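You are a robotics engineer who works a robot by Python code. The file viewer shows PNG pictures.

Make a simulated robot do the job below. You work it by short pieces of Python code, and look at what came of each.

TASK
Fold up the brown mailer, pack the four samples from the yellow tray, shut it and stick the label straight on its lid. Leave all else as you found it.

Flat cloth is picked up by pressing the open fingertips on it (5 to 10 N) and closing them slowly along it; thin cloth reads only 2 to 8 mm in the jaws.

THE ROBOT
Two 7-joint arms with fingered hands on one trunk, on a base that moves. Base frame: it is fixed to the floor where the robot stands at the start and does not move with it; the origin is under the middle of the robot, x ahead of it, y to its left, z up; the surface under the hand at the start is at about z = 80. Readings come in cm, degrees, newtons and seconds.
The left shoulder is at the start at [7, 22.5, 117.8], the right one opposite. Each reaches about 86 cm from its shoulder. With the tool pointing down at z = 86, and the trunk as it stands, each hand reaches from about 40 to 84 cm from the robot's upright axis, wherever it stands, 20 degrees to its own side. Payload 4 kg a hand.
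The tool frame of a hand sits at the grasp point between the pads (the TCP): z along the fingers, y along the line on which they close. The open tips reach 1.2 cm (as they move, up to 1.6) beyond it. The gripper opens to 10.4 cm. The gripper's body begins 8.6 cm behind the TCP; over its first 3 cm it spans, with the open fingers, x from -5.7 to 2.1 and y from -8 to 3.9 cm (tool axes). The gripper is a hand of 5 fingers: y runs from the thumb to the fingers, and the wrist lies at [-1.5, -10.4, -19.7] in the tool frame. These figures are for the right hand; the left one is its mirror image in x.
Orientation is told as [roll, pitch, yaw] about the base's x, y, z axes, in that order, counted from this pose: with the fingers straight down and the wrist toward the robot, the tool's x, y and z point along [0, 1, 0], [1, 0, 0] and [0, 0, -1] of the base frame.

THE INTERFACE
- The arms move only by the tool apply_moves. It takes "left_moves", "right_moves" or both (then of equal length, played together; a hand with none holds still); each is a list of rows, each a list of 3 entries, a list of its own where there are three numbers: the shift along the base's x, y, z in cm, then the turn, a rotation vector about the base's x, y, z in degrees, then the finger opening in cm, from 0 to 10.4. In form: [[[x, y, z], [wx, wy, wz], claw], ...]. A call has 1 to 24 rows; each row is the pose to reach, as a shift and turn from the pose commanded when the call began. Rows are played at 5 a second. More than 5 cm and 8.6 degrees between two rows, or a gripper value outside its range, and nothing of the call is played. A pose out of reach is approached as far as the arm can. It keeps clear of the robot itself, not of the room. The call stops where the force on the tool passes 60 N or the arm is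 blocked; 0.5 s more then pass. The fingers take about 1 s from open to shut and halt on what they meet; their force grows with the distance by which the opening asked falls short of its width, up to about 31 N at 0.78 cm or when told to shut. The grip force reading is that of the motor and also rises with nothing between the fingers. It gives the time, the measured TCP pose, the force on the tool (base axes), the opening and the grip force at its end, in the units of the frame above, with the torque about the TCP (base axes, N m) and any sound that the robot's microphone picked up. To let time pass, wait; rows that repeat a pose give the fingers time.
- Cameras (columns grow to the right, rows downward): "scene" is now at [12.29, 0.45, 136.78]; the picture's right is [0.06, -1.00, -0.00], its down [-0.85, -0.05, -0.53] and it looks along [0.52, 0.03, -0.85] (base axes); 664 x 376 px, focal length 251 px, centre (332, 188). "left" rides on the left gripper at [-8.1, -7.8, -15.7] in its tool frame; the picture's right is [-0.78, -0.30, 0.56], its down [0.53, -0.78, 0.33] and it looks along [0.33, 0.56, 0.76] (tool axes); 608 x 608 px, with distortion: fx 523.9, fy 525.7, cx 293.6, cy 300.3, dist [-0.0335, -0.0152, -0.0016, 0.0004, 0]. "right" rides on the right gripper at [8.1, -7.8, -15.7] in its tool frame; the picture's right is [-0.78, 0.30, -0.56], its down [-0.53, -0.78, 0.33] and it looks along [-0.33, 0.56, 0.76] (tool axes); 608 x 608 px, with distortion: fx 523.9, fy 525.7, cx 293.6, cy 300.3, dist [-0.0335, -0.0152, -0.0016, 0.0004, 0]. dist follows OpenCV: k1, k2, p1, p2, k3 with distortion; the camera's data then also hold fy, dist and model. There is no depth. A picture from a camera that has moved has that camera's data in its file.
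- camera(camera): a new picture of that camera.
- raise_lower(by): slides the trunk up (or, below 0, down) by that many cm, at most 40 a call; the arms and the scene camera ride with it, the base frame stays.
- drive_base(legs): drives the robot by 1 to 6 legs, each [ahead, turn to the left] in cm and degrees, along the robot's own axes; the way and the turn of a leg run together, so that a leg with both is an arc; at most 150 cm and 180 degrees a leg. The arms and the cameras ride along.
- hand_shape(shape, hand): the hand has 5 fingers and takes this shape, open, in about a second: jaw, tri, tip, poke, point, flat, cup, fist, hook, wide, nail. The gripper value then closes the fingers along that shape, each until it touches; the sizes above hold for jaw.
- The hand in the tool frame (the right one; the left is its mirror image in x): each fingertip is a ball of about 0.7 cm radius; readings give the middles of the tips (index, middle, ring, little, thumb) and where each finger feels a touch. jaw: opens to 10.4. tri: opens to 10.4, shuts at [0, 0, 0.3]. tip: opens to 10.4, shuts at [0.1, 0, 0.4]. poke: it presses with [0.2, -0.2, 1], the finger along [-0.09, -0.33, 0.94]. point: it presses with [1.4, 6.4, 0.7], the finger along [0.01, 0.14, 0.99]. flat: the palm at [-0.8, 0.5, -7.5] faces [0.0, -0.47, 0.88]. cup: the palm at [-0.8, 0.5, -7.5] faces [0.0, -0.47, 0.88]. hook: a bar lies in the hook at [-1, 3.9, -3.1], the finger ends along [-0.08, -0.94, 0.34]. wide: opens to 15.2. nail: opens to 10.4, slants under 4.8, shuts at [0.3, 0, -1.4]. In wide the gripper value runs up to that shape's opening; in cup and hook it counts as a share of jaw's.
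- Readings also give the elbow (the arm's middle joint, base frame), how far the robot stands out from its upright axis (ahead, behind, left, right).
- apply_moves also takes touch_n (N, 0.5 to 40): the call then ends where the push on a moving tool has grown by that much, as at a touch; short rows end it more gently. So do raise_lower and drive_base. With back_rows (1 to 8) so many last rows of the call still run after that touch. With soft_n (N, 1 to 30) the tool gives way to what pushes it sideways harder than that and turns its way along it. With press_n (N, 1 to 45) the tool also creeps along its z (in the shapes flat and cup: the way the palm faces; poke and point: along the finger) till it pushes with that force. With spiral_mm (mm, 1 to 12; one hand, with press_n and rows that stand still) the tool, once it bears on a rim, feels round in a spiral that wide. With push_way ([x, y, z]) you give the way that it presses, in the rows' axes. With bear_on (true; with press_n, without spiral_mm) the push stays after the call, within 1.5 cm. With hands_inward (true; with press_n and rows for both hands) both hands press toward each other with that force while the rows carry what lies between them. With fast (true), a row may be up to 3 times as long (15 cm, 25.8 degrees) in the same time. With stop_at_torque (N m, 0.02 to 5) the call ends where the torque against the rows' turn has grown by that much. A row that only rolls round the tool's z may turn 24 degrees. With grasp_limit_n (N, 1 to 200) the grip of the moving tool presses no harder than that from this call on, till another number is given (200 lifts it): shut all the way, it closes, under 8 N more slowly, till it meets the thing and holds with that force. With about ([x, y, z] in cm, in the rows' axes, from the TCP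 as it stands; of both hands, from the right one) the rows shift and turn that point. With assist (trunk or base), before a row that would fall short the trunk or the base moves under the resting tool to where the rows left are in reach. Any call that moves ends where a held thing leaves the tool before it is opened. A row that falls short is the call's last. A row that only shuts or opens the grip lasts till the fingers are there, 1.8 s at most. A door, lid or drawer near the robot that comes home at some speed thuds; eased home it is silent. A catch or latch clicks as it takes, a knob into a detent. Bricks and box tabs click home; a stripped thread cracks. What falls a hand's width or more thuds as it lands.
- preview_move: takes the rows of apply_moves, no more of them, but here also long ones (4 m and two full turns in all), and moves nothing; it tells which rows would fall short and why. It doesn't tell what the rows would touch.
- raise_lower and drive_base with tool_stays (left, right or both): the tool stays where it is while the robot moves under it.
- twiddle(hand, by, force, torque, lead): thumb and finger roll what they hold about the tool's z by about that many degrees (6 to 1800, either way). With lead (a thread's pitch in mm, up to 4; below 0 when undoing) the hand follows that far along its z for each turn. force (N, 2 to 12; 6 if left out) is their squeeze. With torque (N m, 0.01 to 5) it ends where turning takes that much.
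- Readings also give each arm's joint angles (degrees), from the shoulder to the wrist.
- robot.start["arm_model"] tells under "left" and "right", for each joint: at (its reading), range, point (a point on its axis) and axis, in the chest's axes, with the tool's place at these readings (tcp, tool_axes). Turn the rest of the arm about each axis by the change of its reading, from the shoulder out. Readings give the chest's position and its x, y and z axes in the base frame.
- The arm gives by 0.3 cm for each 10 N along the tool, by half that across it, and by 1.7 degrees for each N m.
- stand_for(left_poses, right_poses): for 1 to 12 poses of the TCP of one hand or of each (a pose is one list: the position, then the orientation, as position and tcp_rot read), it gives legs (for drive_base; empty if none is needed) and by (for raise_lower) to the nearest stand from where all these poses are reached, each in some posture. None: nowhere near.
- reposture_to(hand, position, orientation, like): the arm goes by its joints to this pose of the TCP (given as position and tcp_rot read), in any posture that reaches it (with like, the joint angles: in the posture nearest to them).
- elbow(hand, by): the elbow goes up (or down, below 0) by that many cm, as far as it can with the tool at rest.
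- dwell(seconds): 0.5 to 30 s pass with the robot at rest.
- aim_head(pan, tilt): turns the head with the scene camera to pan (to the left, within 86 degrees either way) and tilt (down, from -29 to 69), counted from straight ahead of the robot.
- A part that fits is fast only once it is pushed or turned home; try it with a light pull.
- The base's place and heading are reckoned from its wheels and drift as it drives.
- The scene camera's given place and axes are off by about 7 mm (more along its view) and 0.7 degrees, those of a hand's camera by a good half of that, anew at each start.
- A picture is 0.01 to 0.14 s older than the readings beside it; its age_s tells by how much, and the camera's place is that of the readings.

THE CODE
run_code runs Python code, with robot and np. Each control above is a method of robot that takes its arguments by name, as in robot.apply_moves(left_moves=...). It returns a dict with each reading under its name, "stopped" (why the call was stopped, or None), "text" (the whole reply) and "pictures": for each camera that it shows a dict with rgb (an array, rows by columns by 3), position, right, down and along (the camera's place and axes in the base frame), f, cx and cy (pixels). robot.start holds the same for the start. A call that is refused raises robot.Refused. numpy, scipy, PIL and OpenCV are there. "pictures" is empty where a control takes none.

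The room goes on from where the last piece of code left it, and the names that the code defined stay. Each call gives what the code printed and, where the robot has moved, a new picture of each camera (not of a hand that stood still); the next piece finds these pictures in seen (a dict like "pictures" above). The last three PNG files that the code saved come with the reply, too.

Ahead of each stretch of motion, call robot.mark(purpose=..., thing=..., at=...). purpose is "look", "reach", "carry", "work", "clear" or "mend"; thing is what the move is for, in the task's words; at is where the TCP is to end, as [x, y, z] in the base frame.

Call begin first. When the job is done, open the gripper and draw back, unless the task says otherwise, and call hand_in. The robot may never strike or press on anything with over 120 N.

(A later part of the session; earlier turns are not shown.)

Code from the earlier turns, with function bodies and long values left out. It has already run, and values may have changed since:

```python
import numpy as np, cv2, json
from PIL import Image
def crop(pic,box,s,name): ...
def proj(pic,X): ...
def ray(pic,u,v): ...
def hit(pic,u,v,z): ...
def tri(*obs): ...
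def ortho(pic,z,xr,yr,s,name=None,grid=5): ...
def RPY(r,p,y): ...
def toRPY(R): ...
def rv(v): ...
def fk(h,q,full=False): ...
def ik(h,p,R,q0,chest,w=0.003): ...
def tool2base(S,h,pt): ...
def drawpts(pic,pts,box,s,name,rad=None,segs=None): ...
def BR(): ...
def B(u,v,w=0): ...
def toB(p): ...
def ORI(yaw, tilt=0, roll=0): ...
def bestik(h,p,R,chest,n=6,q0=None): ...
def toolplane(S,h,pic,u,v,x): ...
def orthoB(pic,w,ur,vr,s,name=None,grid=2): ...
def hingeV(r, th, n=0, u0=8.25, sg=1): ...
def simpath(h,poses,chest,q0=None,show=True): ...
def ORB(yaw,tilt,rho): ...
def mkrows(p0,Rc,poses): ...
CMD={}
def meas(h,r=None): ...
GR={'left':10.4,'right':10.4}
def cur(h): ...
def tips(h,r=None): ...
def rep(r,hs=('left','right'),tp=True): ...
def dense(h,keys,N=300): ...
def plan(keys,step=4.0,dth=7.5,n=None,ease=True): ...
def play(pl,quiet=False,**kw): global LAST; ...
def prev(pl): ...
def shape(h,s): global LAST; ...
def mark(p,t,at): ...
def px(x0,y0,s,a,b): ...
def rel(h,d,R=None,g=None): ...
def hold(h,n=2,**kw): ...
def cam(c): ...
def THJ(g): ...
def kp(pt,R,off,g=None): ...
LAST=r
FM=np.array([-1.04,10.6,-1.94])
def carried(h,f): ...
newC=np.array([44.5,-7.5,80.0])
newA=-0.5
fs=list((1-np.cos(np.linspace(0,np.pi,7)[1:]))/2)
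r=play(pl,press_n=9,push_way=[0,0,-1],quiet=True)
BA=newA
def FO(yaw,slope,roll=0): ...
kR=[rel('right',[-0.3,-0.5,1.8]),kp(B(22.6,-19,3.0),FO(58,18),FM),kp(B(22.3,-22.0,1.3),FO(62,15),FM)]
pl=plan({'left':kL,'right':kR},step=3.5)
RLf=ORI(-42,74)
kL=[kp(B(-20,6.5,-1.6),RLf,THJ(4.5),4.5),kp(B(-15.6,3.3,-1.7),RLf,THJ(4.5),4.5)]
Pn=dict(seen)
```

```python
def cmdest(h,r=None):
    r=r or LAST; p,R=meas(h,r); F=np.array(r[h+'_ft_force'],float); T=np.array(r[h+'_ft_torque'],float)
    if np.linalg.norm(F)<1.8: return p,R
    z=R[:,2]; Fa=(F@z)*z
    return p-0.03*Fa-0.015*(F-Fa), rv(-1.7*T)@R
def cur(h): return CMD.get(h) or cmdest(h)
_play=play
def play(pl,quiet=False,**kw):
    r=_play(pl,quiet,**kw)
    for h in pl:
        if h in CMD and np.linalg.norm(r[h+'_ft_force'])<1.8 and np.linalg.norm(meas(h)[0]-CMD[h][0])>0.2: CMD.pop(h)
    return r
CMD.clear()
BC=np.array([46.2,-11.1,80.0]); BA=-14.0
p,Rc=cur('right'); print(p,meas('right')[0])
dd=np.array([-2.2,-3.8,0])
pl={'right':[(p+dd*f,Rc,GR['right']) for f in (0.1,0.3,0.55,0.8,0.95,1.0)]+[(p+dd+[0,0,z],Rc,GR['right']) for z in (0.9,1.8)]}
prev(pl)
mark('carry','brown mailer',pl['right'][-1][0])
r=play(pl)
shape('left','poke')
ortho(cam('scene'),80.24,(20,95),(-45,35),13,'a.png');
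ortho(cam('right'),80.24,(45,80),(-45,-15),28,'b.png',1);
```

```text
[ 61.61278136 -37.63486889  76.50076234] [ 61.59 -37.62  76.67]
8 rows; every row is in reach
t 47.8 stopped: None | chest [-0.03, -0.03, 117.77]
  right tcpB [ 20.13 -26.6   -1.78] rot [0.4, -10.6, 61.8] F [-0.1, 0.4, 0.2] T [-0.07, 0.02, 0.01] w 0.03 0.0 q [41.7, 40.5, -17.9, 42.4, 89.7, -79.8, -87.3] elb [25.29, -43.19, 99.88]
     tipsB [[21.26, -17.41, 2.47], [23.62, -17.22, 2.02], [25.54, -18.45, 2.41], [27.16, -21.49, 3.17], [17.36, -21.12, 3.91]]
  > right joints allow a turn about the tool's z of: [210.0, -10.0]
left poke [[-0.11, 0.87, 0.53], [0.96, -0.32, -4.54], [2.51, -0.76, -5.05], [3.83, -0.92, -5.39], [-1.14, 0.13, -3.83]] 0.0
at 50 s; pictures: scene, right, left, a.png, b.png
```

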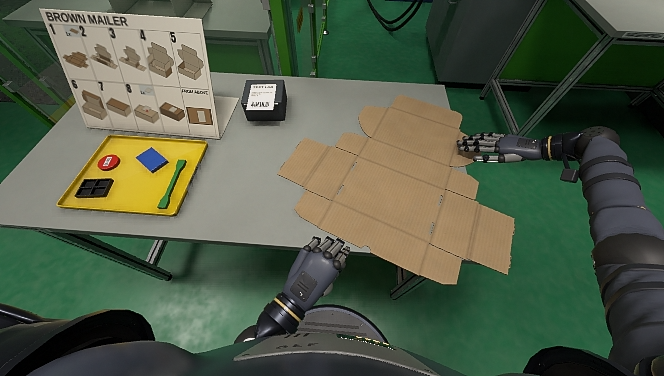

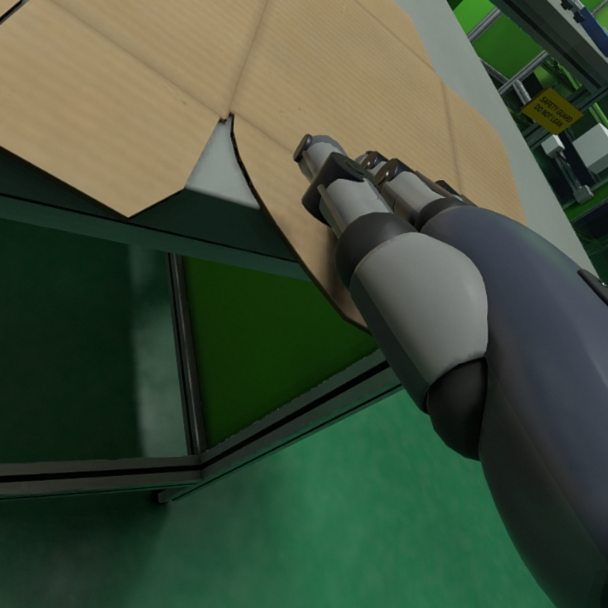

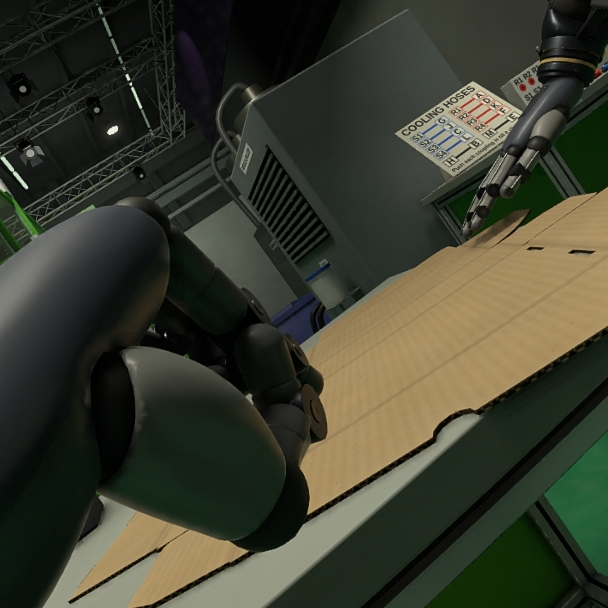

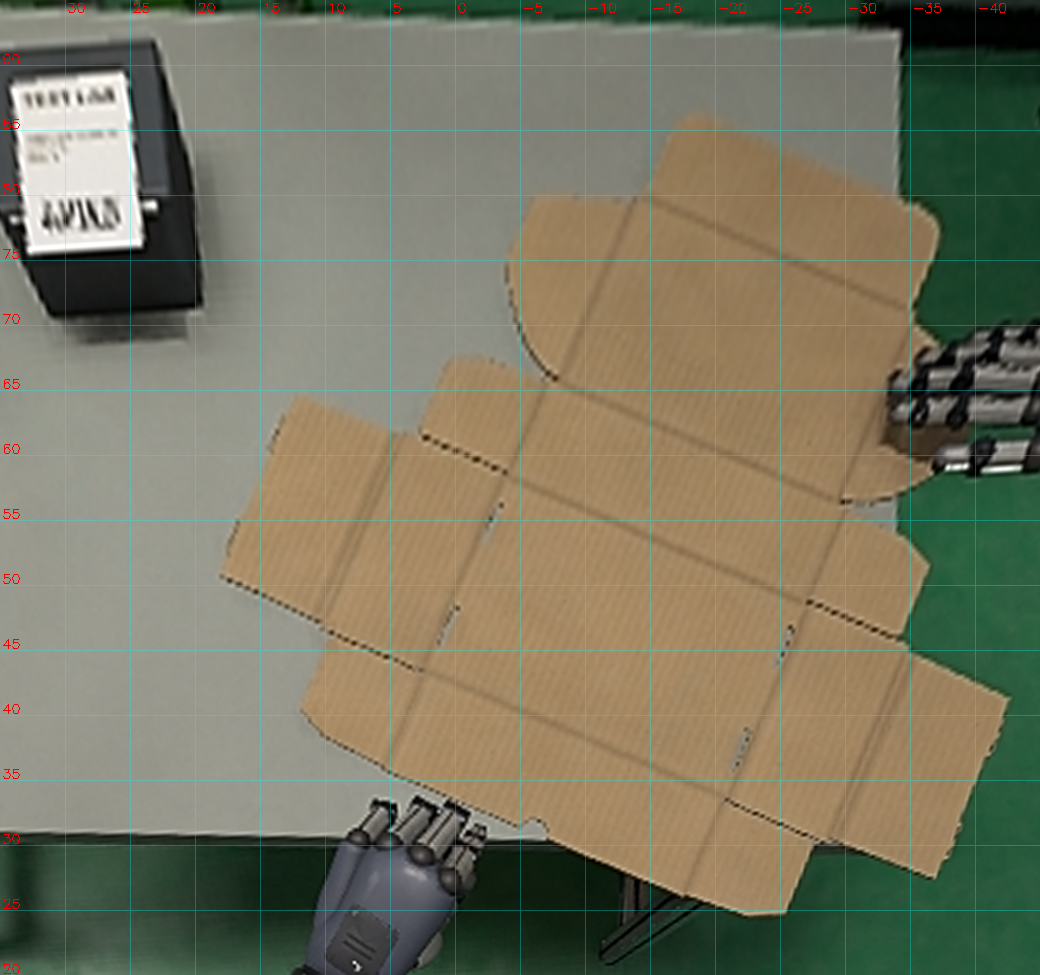

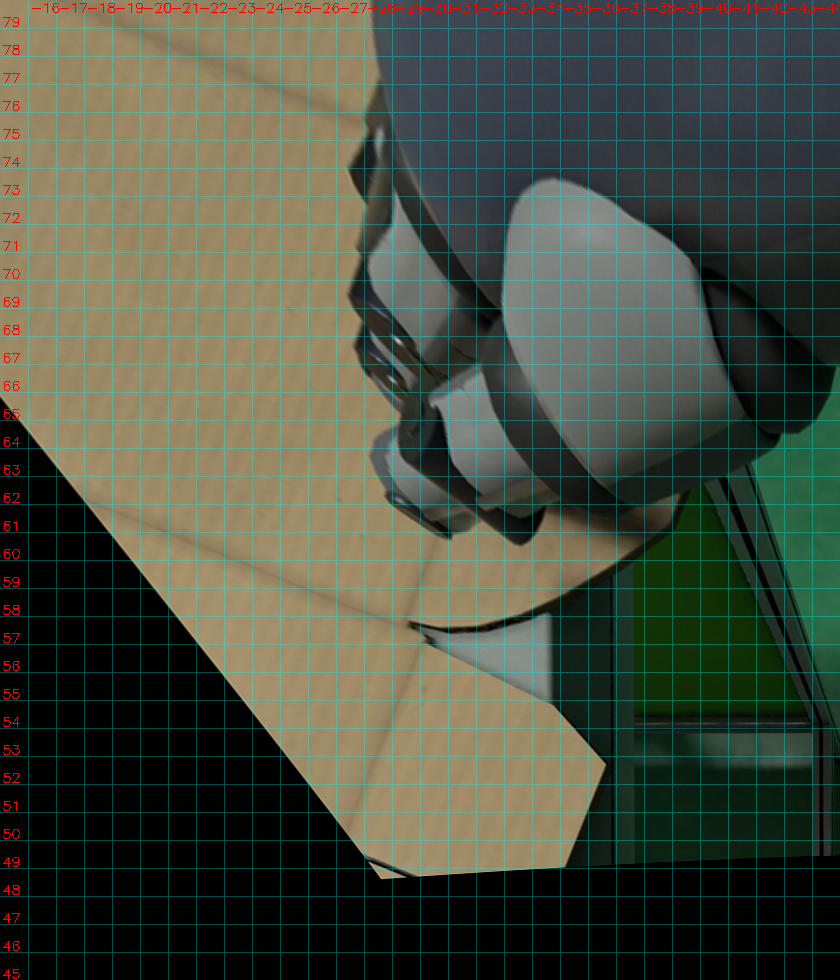

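```python
BC=np.array([46.6,-12.75,80.0]); BA=-22.3
PKL=np.array([-0.14,0.13,0.37]); FT=np.array([4.12,5.7,-4.83])
RL=ORI(-12,36)
kL=[kp(B(-6,0.5,5),ORI(-12,42),PKL),kp(B(-0.8,-0.5,1.15),RL,PKL)]
kR=[kp(B(22.5,-22,2.2),FO(70,8),FM),kp(B(23,-22.5,-1.2),FO(70,-4),FM),kp(B(24,-20,-1.8),FO(70,-8),FM),kp(B(25.8,-15.5,-1.6),FO(70,-8),FM)]
sw=[kp(B(26,-15,2.0),FO(70,-8),FM),kp(B(27.3,-8,4.6),FO(72,-6),FM)]
for th,yaw,sl in [(35,75,-2),(50,78,0),(70,82,2),(90,84,4),(115,84,5)]:
    u,w=hingeV(12.5,th,0.9); sw.append(kp(B(u,-10.3,w),FO(yaw,sl),FT))
prev(plan({'right':kR+sw})); prev(plan({'left':kL}))
simpath('right',[(p,R) for p,R,g in kR+sw],np.array([0,0,117.8]),np.array(LAST['right_joint angles']));
```

```text
16 rows; right hand would fall short: row 6, 7 (row 6: the arm is stretched; short by 0.6 cm and 1.0 degrees; another posture of the arm reaches the last pose; with assist the robot looks for a place from which the rows are in reach)
7 rows; every row is in reach
[ 16.  47.   2.  56. 101. -72. -86.] err 0.0 0.0 elb [ 15. -47.  97.] wr [ 14. -46.  12.] cam [  6. -40.   9.]
[  30.   39.    4.   23.  105.  -81. -112.] err 0.0 0.0 elb [ 21. -44.  97.] wr [ 14. -48.   3.] cam [  7. -41.   1.]
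[  39.   36.    3.    7.  104.  -82. -122.] err 0.3 0.9 elb [ 25. -42.  99.] wr [ 15. -46.   1.] cam [  8. -38.  -1.]
[  42.   33.    2.    7.  103.  -78. -120.] err 0.2 0.8 elb [ 27. -40.  99.] wr [ 16. -41.   1.] cam [  9. -34.  -1.]
[  31.   34.    4.   32.  104.  -75. -105.] err 0.0 0.0 elb [ 23. -41.  95.] wr [ 17. -41.   4.] cam [ 10. -33.   2.]
[ 32.  31.  -1.  42. 100. -70. -94.] err 0.0 0.0 elb [ 24. -39.  95.] wr [ 19. -34.   8.] cam [ 12. -27.   6.]
[ 29.  33.  -3.  54.  97. -70. -84.] err 0.0 0.0 elb [ 22. -40.  95.] wr [ 19. -32.  11.] cam [ 11. -26.   9.]
[ 27.  36.  -4.  63.  96. -72. -78.] err 0.0 0.0 elb [ 21. -42.  95.] wr [ 18. -32.  15.] cam [ 10. -26.  12.]
[ 23.  39.  -4.  74.  96. -74. -72.] err 0.0 0.0 elb [ 19. -43.  95.] wr [ 16. -32.  18.] cam [  7. -26.  15.]
[ 16.  42.  -2.  86.  96. -73. -66.] err 0.0 0.0 elb [ 16. -45.  95.] wr [ 13. -32.  20.] cam [  3. -27.  17.]
[  4.  43.   3.  98.  95. -70. -62.] err 0.0 0.0 elb [ 11. -45.  94.] wr [  7. -31.  19.] cam [ -2. -26.  17.]
at 50 s; pictures: scene
```

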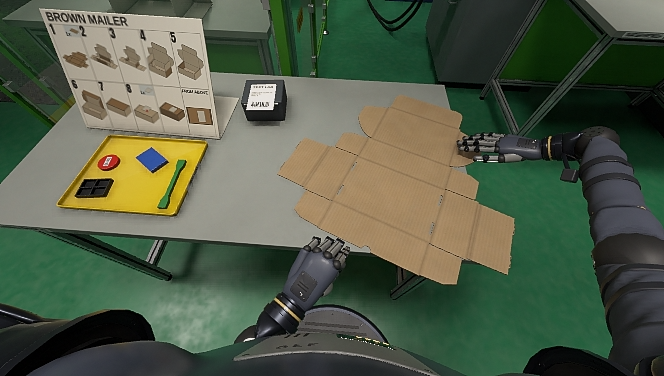

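```python
kR=[kp(B(22.6,-21.8,2.0),FO(70,9),FM),kp(B(22.8,-22.3,-0.8),FO(70,2),FM),kp(B(23.6,-20,-1.9),FO(70,0,-3),FM),kp(B(25.0,-15.4,-1.8),FO(70,-1,-5),FM)]
pl=plan({'left':kL,'right':kR},step=3.2); prev(pl)
mark('reach','brown mailer',kR[-1][0])
r=play(pl)
mark('work','brown mailer',cur('left')[0])
r=hold('left',5,press_n=20,bear_on=True,push_way=[0,0,-1])
```

```text
9 rows; every row is in reach
t 51.9 stopped: None | chest [-0.03, -0.04, 117.73]
  left tcpB [-1.04 -0.16  1.33] rot [-0.2, -36.1, -34.0] F [0.6, 0.8, 0.3] T [0.0, 0.0, -0.02] w 0.0 0.0 q [14.1, 11.3, -61.1, 106.2, -27.8, -41.8, 47.4] elb [15.86, 27.03, 86.23]
     tipsB [[-0.74, -0.32, 1.19], [-3.95, 1.31, 4.87], [-4.31, 3.07, 5.41], [-4.44, 4.27, 5.82], [-3.77, -0.21, 4.43]]
  right tcpB [ 21.58 -22.88  -8.74] rot [-5.6, -28.9, 50.2] F [-0.2, 0.9, -0.2] T [-0.03, 0.03, 0.01] w 0.03 0.1 q [25.4, 35.9, -1.3, 39.5, 105.2, -67.7, -105.3] elb [20.4, -42.01, 94.49]
     tipsB [[22.47, -15.35, -1.94], [24.96, -15.17, -1.88], [26.61, -16.83, -1.58], [27.84, -20.13, -1.45], [18.13, -18.83, -2.28]]
  > left joints allow a turn about the tool's z of: [150.0, -30.0]
  > right joints allow a turn about the tool's z of: [50.0, -20.0]
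t 53.3 stopped: None | chest [-0.14, 0.12, 117.78]
  left tcpB [-1.15 -0.34  0.81] rot [-0.2, -37.0, -34.2] F [-1.3, 2.6, 19.8] T [-0.09, -0.06, 0.02] w 0.0 0.1 q [13.1, 11.2, -60.6, 104.9, -29.5, -39.4, 48.2] elb [15.22, 27.39, 86.18]
     tipsB [[-0.79, -0.63, 0.67], [-4.11, 1.15, 4.3], [-4.47, 2.91, 4.83], [-4.6, 4.11, 5.23], [-3.93, -0.37, 3.86]]
  > left_mean force: [-1.23, 2.06, 12.56]
  > left_still pressing with: 20
  > left_touch: [[-0.2, -0.06, 0.68], -, -, -, -]
  > right_mean force: [0.1, -0.27, -0.28]
  > right_touch: [-, [-1.08, 8.17, -5.32], -, -, -]
  > left joints allow a turn about the tool's z of: [150.0, -30.0]
at 53 s; pictures: scene, right, left
```

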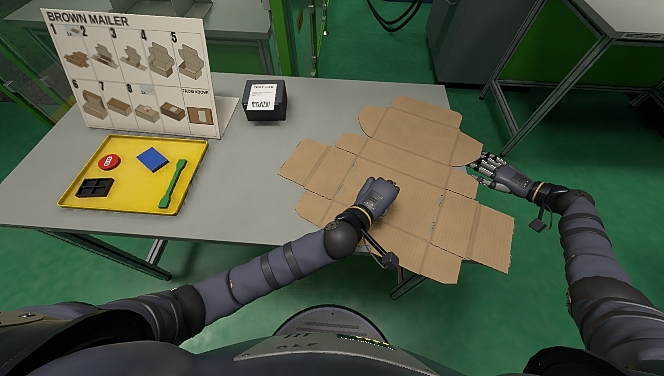

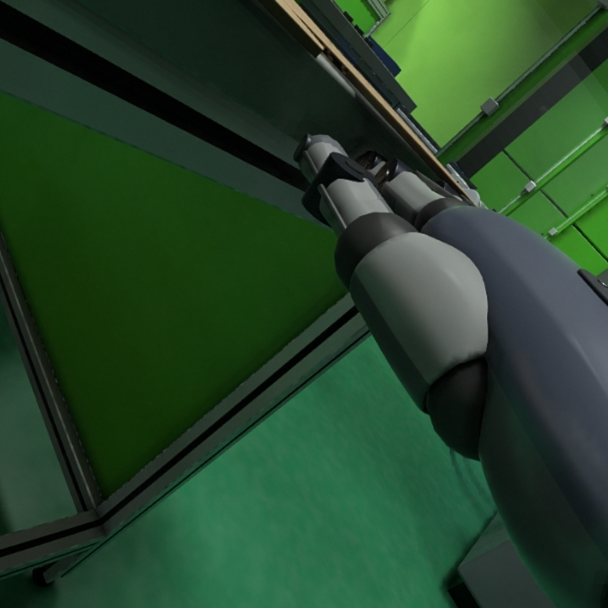

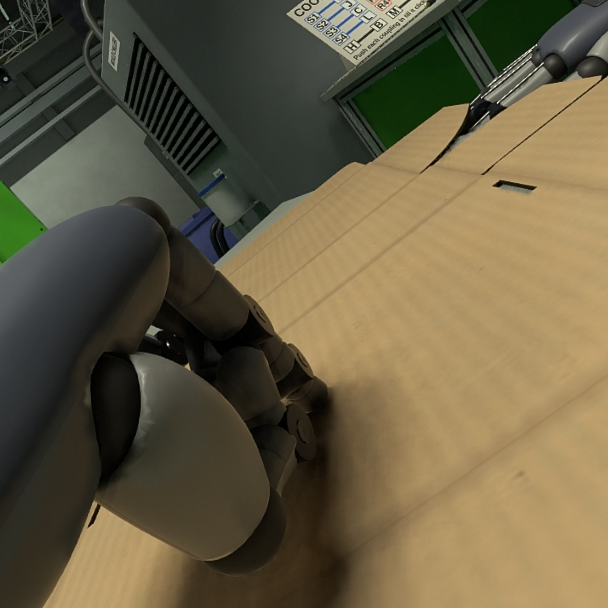

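```python
kR=[kp(B(25.2,-15,1.3),FO(70,-2,-10),FM),kp(B(26.2,-11.5,3.4),FO(71,-3,-12),FM),kp(B(27,-7.6,5.2),FO(73,-3,-12),FM)]
pl=plan({'right':kR},step=1.6); prev(pl)
mark('work','brown mailer',kR[-1][0])
r=play(pl,touch_n=10)
```

```text
9 rows; every row is in reach
t 58.5 stopped: None | chest [-0.2, 0.04, 117.7]
  right tcpB [ 25.1  -15.46  -1.89] rot [-14.3, -30.4, 58.4] F [-0.5, -3.7, -2.4] T [0.12, -0.06, 0.16] w 0.03 0.1 q [29.9, 33.3, -4.1, 49.9, 100.3, -63.7, -99.9] elb [22.54, -40.28, 94.54]
     tipsB [[24.59, -8.07, 4.43], [27.08, -7.63, 4.79], [28.71, -9.07, 5.82], [30.13, -12.28, 6.14], [20.55, -11.65, 4.01]]
  > left_still pressing with: 20
  > left_touch: [[-0.11, 0.28, 0.72], -, -, -, -]
  > right_touch: [-, -, -, -, [4.33, 6.03, -5.18]]
  > right joints allow a turn about the tool's z of: [40.0, -40.0]
at 59 s; pictures: scene, right
```

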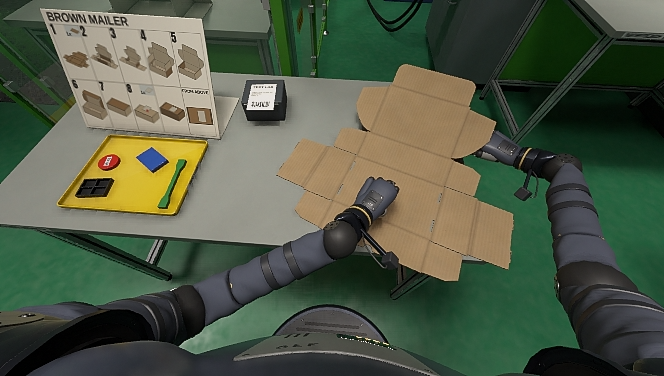

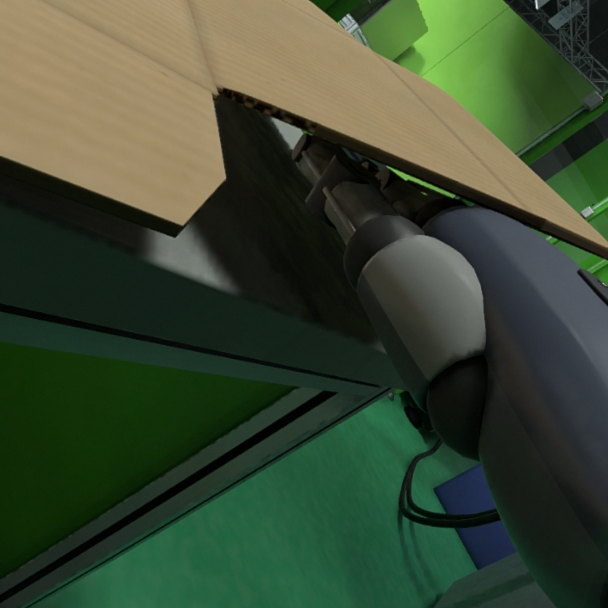

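```python
def swb(th,r_=12.8,v=-11.8):
    yaw=np.interp(th,[22,50,90,130],[73,78,84,85]); sl=np.interp(th,[22,70,130],[-3,1,4])
    u,w=hingeV(r_,th,0.9); return kp(B(u,v,w),FO(yaw,sl,-12),FT)
kR=[swb(t) for t in (32,45,60,75,90,105,118)]
pl=plan({'right':kR},step=1.8); prev(pl)
mark('work','brown mailer',kR[-1][0])
r=play(pl)
cam('left');
```

```text
13 rows; every row is in reach
t 61.6 stopped: None | chest [-0.19, 0.08, 117.73]
  right tcpB [  8.21 -15.29   6.17] rot [-13.1, -23.6, 67.9] F [0.6, 0.4, 0.4] T [0.09, 0.12, -0.05] w 9.63 0.0 q [-1.7, 49.6, 3.2, 102.3, 100.5, -59.7, -72.9] elb [8.48, -47.54, 96.58]
     tipsB [[6.42, -7.36, 11.99], [8.89, -6.5, 11.84], [10.77, -7.51, 12.96], [12.74, -10.37, 13.59], [3.17, -11.62, 11.89]]
  > left_still pressing with: 20
  > left_touch: [[-0.18, 0.1, 0.73], -, -, -, -]
  > right_touch: [-, -, -, -, [4.59, 5.75, -4.09]]
  > right joints allow a turn about the tool's z of: [170.0, -150.0]
at 62 s; pictures: scene, right
```

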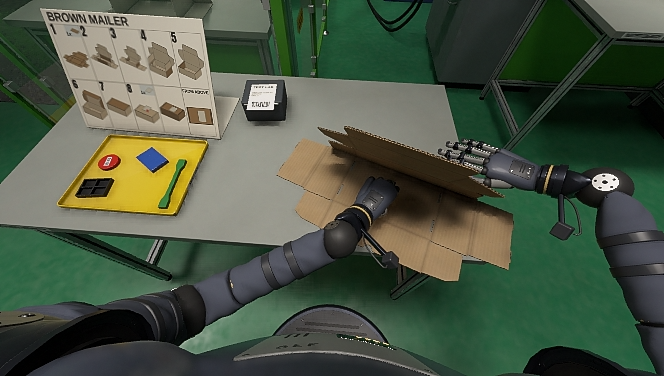

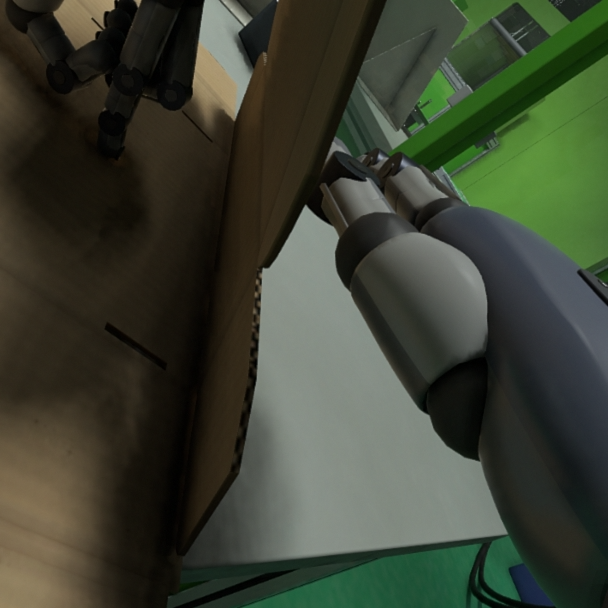

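```python
ST=dict(back=0,front=0,lid=0,tuck=0,dL=0,dR=0,ebL=0,ebR=0,efL=0,efR=0,oL=0,oR=0,iL=0,iR=0)
EAR=[(0.25,0),(8.05,0),(7.8,5.1),(6.45,7.7),(0.6,7.7),(0.25,7.4)]
DUST=[(0.1,0),(0.4,1.2),(1.0,2.5),(1.9,3.7),(3.9,5.4),(6.9,7.3),(12.7,7.3),(15.4,0)]
def model(st):
    Pn={}; U=np.array([1.,0,0]);V=np.array([0,1.,0]);W=np.array([0,0,1.]); z0=0.12*W
    cs=lambda a:(np.cos(np.radians(a)),np.sin(np.radians(a)))
    Pn['base']=[z0+U*a+V*b for a,b in [(8.25,12.6),(8.25,-12.6),(-8.25,-12.6),(-8.25,12.6)]]
    for nm,sg in (('back',1),('front',-1)):
        c,s=cs(st[nm]); a=sg*U*c+W*s; n=-sg*U*s+W*c; o=z0+sg*8.25*U; L=8.35
        Pn[nm]=[o+a*x+V*y for x,y in [(0,12.37),(L,12.37),(L,-12.37),(0,-12.37)]]
        for sd,sv in (('L',1),('R',-1)):
            c2,s2=cs(st['e'+nm[0]+sd]); e=sv*V*c2+n*s2
            Pn['e'+nm[0]+sd]=[o+sv*12.37*V+a*x+e*y for x,y in EAR]
        if sg==1:
            o=o+a*L; c,s=cs(st['back']+st['lid']); a=U*c+W*s; n=-U*s+W*c
            Pn['lid']=[o+a*x+V*y for x,y in [(0,11.55),(15.95,11.55),(15.95,-11.55),(0,-11.55)]]
            for sd,sv in (('L',1),('R',-1)):
                c2,s2=cs(st['d'+sd]); e=sv*V*c2+n*s2
                Pn['d'+sd]=[o+sv*11.55*V+a*x+e*y for x,y in DUST]
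            o=o+a*15.95; c,s=cs(st['back']+st['lid']+st['tuck']); a=U*c+W*s
            Pn['tuck']=[o+a*x+V*y for x,y in [(0,11.1),(5.6,10.95),(7.1,10.3),(7.6,9),(7.6,-9),(7.1,-10.3),(5.6,-10.95),(0,-11.1)]]
    for sd,sv in (('L',1),('R',-1)):
        o=z0+sv*12.6*V; c,s=cs(st['o'+sd]); a=sv*V*c+W*s
        Pn['o'+sd]=[o+a*x+U*y for x,y in [(0,8.35),(8.45,8.35),(8.45,-8.35),(0,-8.35)]]
        o=o+a*8.45; c,s=cs(st['o'+sd]+st['i'+sd]/2); o=o+(sv*V*c+W*s)*0.8
        c,s=cs(st['o'+sd]+st['i'+sd]); a=sv*V*c+W*s
        Pn['i'+sd]=[o+a*x+U*y for x,y in [(0,7.95),(8,7.7),(8,-7.7),(0,-7.95)]]
    return {k:np.array(v) for k,v in Pn.items()}
def Bv(X): return BC+np.atleast_2d(X)@BR().T
CORR={'scene':(np.zeros(3),np.zeros(3)),'left':(np.zeros(3),np.zeros(3)),'right':(np.zeros(3),np.zeros(3))}
def fix(pic,c,corr=None):
    t,w=corr or CORR[c]; M=np.array([pic['right'],pic['down'],pic['along']]).T; q=dict(pic)
    q['position']=pic['position']+M@t; M2=M@rv(w); q['right'],q['down'],q['along']=M2.T; return q
def overlay(pic,name,box=None,s=2,st=None,only=None,pts=None):
    box=box or (0,0,pic['rgb'].shape[1],pic['rgb'].shape[0])
    im=np.array(Image.fromarray(pic['rgb']).crop(box).resize((int((box[2]-box[0])*s),int((box[3]-box[1])*s)),Image.LANCZOS))
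    for k,Q in model(st or ST).items():
        if only is not None and k not in only: continue
        for i in range(len(Q)):
            X=Bv(np.linspace(Q[i],Q[(i+1)%len(Q)],12)); uv=proj(pic,X); d=(X-pic['position']); ok=(d@pic['along'])/np.linalg.norm(d,axis=1)>0.5
            uv=(uv+.5-np.array(box[:2]))*s
            for j in range(11):
                if ok[j] and ok[j+1]: cv2.line(im,tuple(uv[j].round().astype(int).tolist()),tuple(uv[j+1].round().astype(int).tolist()),(0,255,255),1,cv2.LINE_AA)
    for p_ in (pts if pts is not None else []):
        c=((proj(pic,p_)[0]+.5-np.array(box[:2]))*s).round().astype(int); cv2.circle(im,tuple(c.tolist()),4,(255,0,0),1)
    Image.fromarray(im).save(name)
ST.update(back=110,lid=15)
P2=dict(seen); P2['left']=cam('left')
overlay(P2['scene'],'a.png',(260,100,540,300),4.5)
overlay(P2['right'],'b.png',None,1.8)
overlay(P2['left'],'c.png',None,1.8)
```

```text
at 62 s; pictures: a.png, b.png, c.png
```

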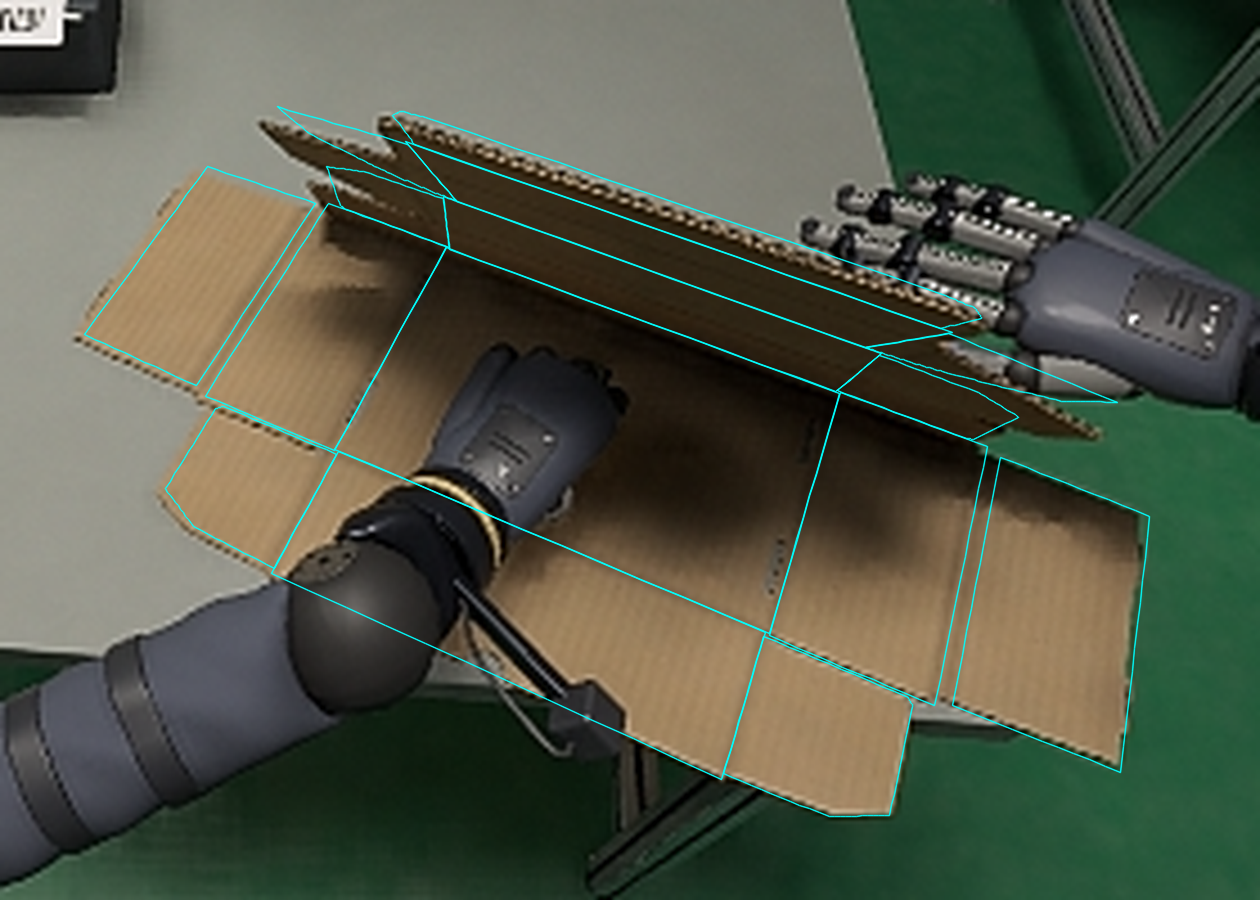

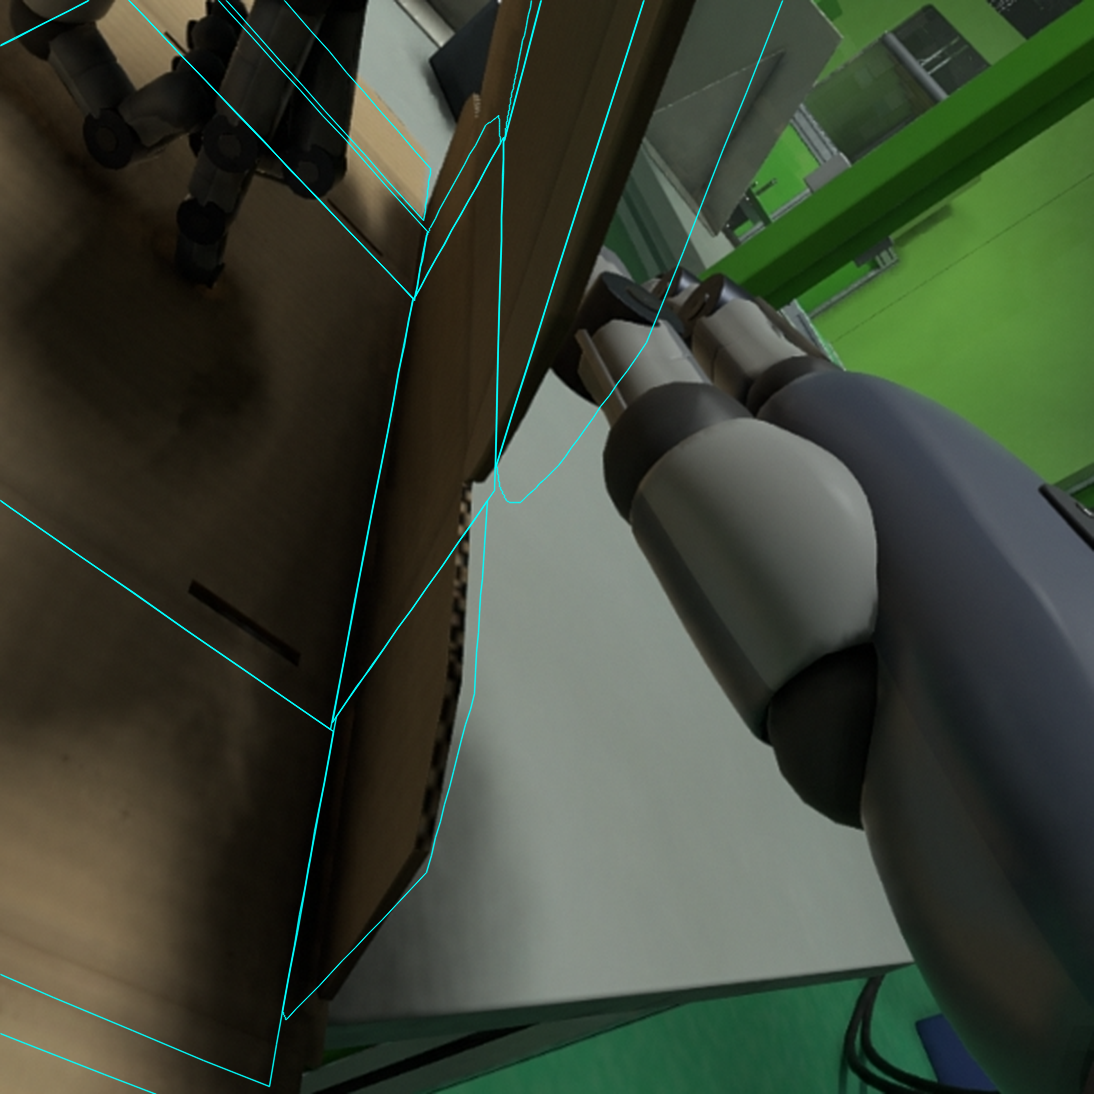

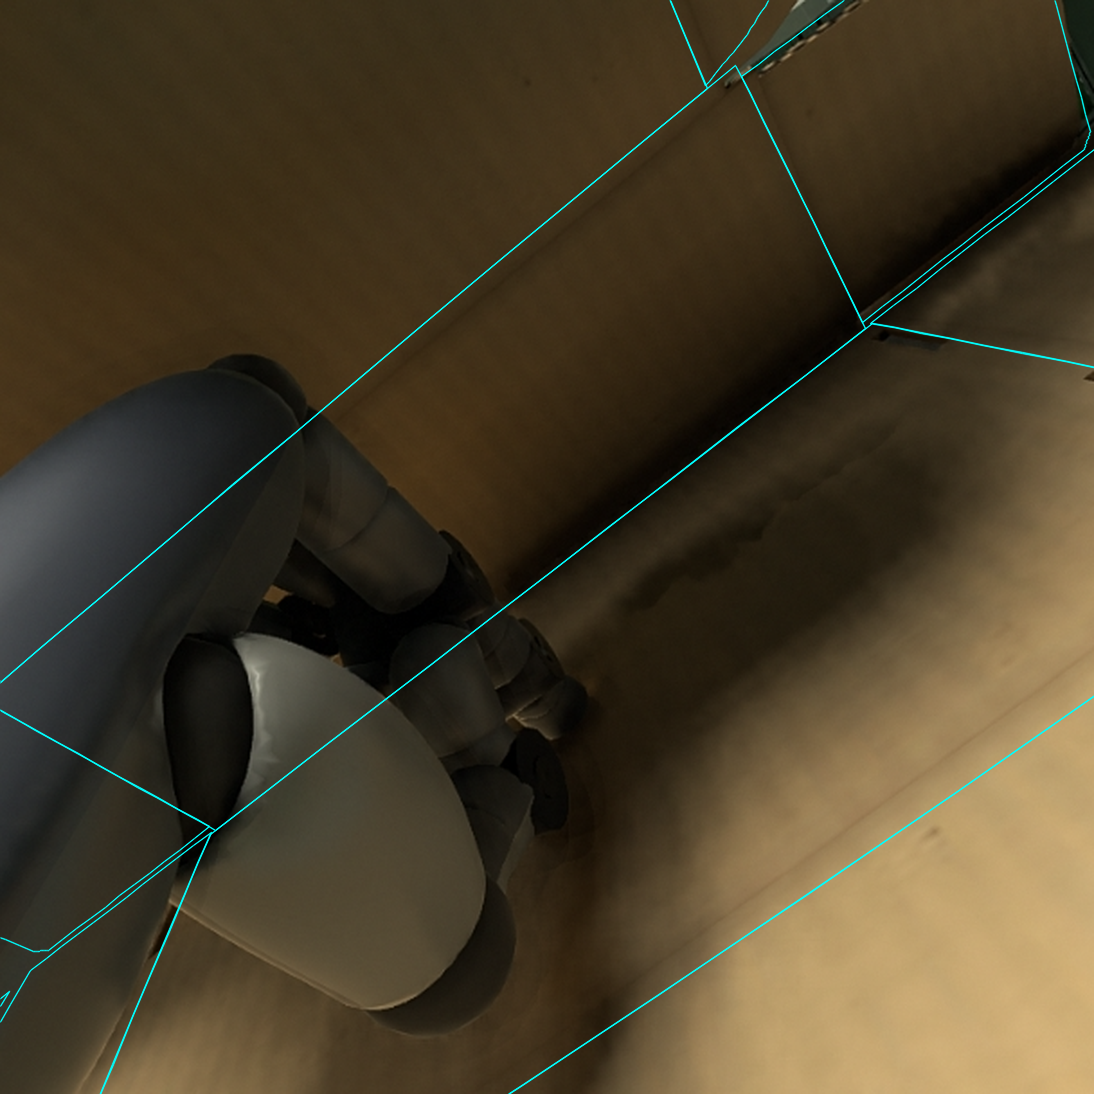

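```python
kR=[swb(t) for t in (105,92,78)]
mark('clear','brown mailer',kR[-1][0])
r=play(plan({'right':kR},step=1.8))
r=robot.dwell(seconds=1.0); LAST=r; rep(r,('right',))
```

```text
t 64.0 stopped: None | chest [-0.18, 0.08, 117.73]
  right tcpB [ 16.77 -15.46   6.44] rot [-13.3, -26.1, 66.1] F [0.8, -0.6, 0.2] T [0.02, 0.06, -0.03] w 9.63 0.0 q [16.4, 45.3, -3.6, 82.7, 101.4, -65.2, -79.2] elb [15.81, -45.95, 95.73]
     tipsB [[15.22, -7.74, 12.6], [17.72, -6.96, 12.49], [19.56, -8.07, 13.57], [21.43, -11.02, 14.08], [11.91, -11.79, 12.22]]
  > left_still pressing with: 20
  > left_touch: [[-0.23, 0.15, 0.67], -, -, -, -]
  > right_touch: [-, -, -, -, [4.82, 6.12, -4.91]]
  > right joints allow a turn about the tool's z of: [310.0, -120.0]
t 65.0 stopped: None | chest [-0.19, 0.08, 117.73]
  right tcpB [ 16.76 -15.47   6.44] rot [-13.3, -26.1, 66.0] F [0.4, -0.3, 0.8] T [0.04, 0.02, -0.01] w 9.63 0.1 q [16.4, 45.3, -3.6, 82.7, 101.4, -65.2, -79.1] elb [15.81, -45.95, 95.73]
     tipsB [[15.23, -7.74, 12.6], [17.73, -6.96, 12.49], [19.56, -8.08, 13.57], [21.43, -11.03, 14.08], [11.81, -11.88, 12.17]]
  > left_mean force: [2.09, 1.5, 19.36]
  > left_still pressing with: 20
  > left_touch: [[-0.16, 0.15, 0.67], -, -, -, -]
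  > right_mean force: [0.82, -0.18, 0.17]
  > right_touch: [-, -, -, -, [4.92, 6.14, -4.85]]
at 65 s; pictures: scene, right
```

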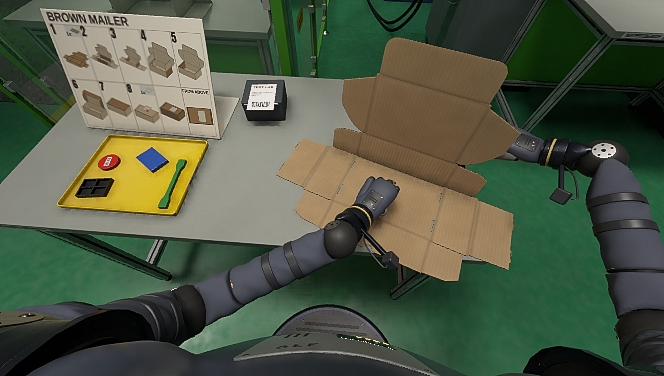

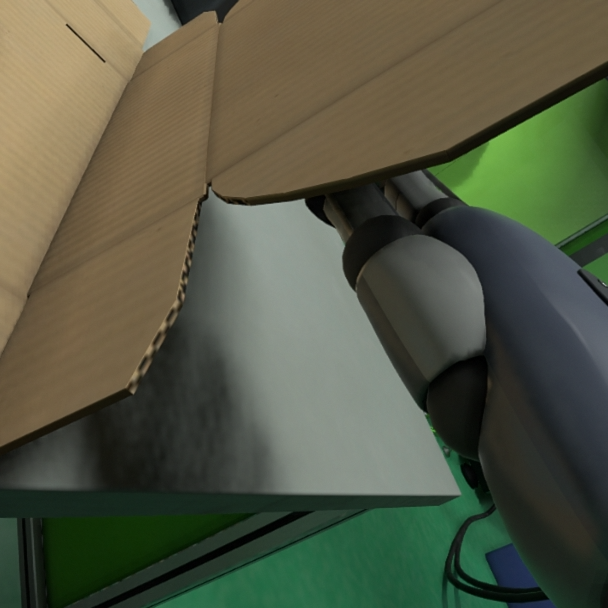

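```python
def mf(sec=1.0):
    global LAST
    r=robot.dwell(seconds=sec); LAST=r
    print([l for l in r['text'].split('\n') if 'mean force' in l or 'touch' in l or 'sound' in l]); return r
kR=[swb(t) for t in (66,54)]
mark('clear','brown mailer',kR[-1][0])
r=play(plan({'right':kR},step=1.4)); mf(0.8)
sv=(BC.copy(),BA); BC=B(0.5,0.7,0); BA+=1.0
ST.update(back=54,lid=0)
overlay(cam('right'),'b.png',None,1.8)
overlay(cam('left'),'c.png',None,1.8)
BC,BA=sv
```

```text
t 66.5 stopped: None | chest [-0.2, 0.08, 117.73]
  right tcpB [ 21.36 -15.74   3.96] rot [-13.7, -28.0, 62.9] F [0.1, 0.1, 0.4] T [0.01, 0.03, 0.0] w 9.63 0.1 q [23.7, 40.6, -5.3, 68.8, 100.8, -65.5, -86.5] elb [18.56, -43.96, 95.58]
     tipsB [[20.21, -8.15, 10.36], [22.76, -7.51, 10.29], [24.52, -8.77, 11.35], [26.21, -11.83, 11.78], [16.57, -12.07, 9.77]]
  > left_still pressing with: 20
  > left_touch: [[-0.2, 0.1, 0.63], -, -, -, -]
  > right joints allow a turn about the tool's z of: [290.0, -110.0]
['left_mean force: [2.56, 1.11, 19.18]', 'left_touch: [[-0.26, 0.14, 0.69], -, -, -, -]', 'right_mean force: [0.21, 0.29, 0.13]']
at 67 s; pictures: scene, right, b.png, c.png
```

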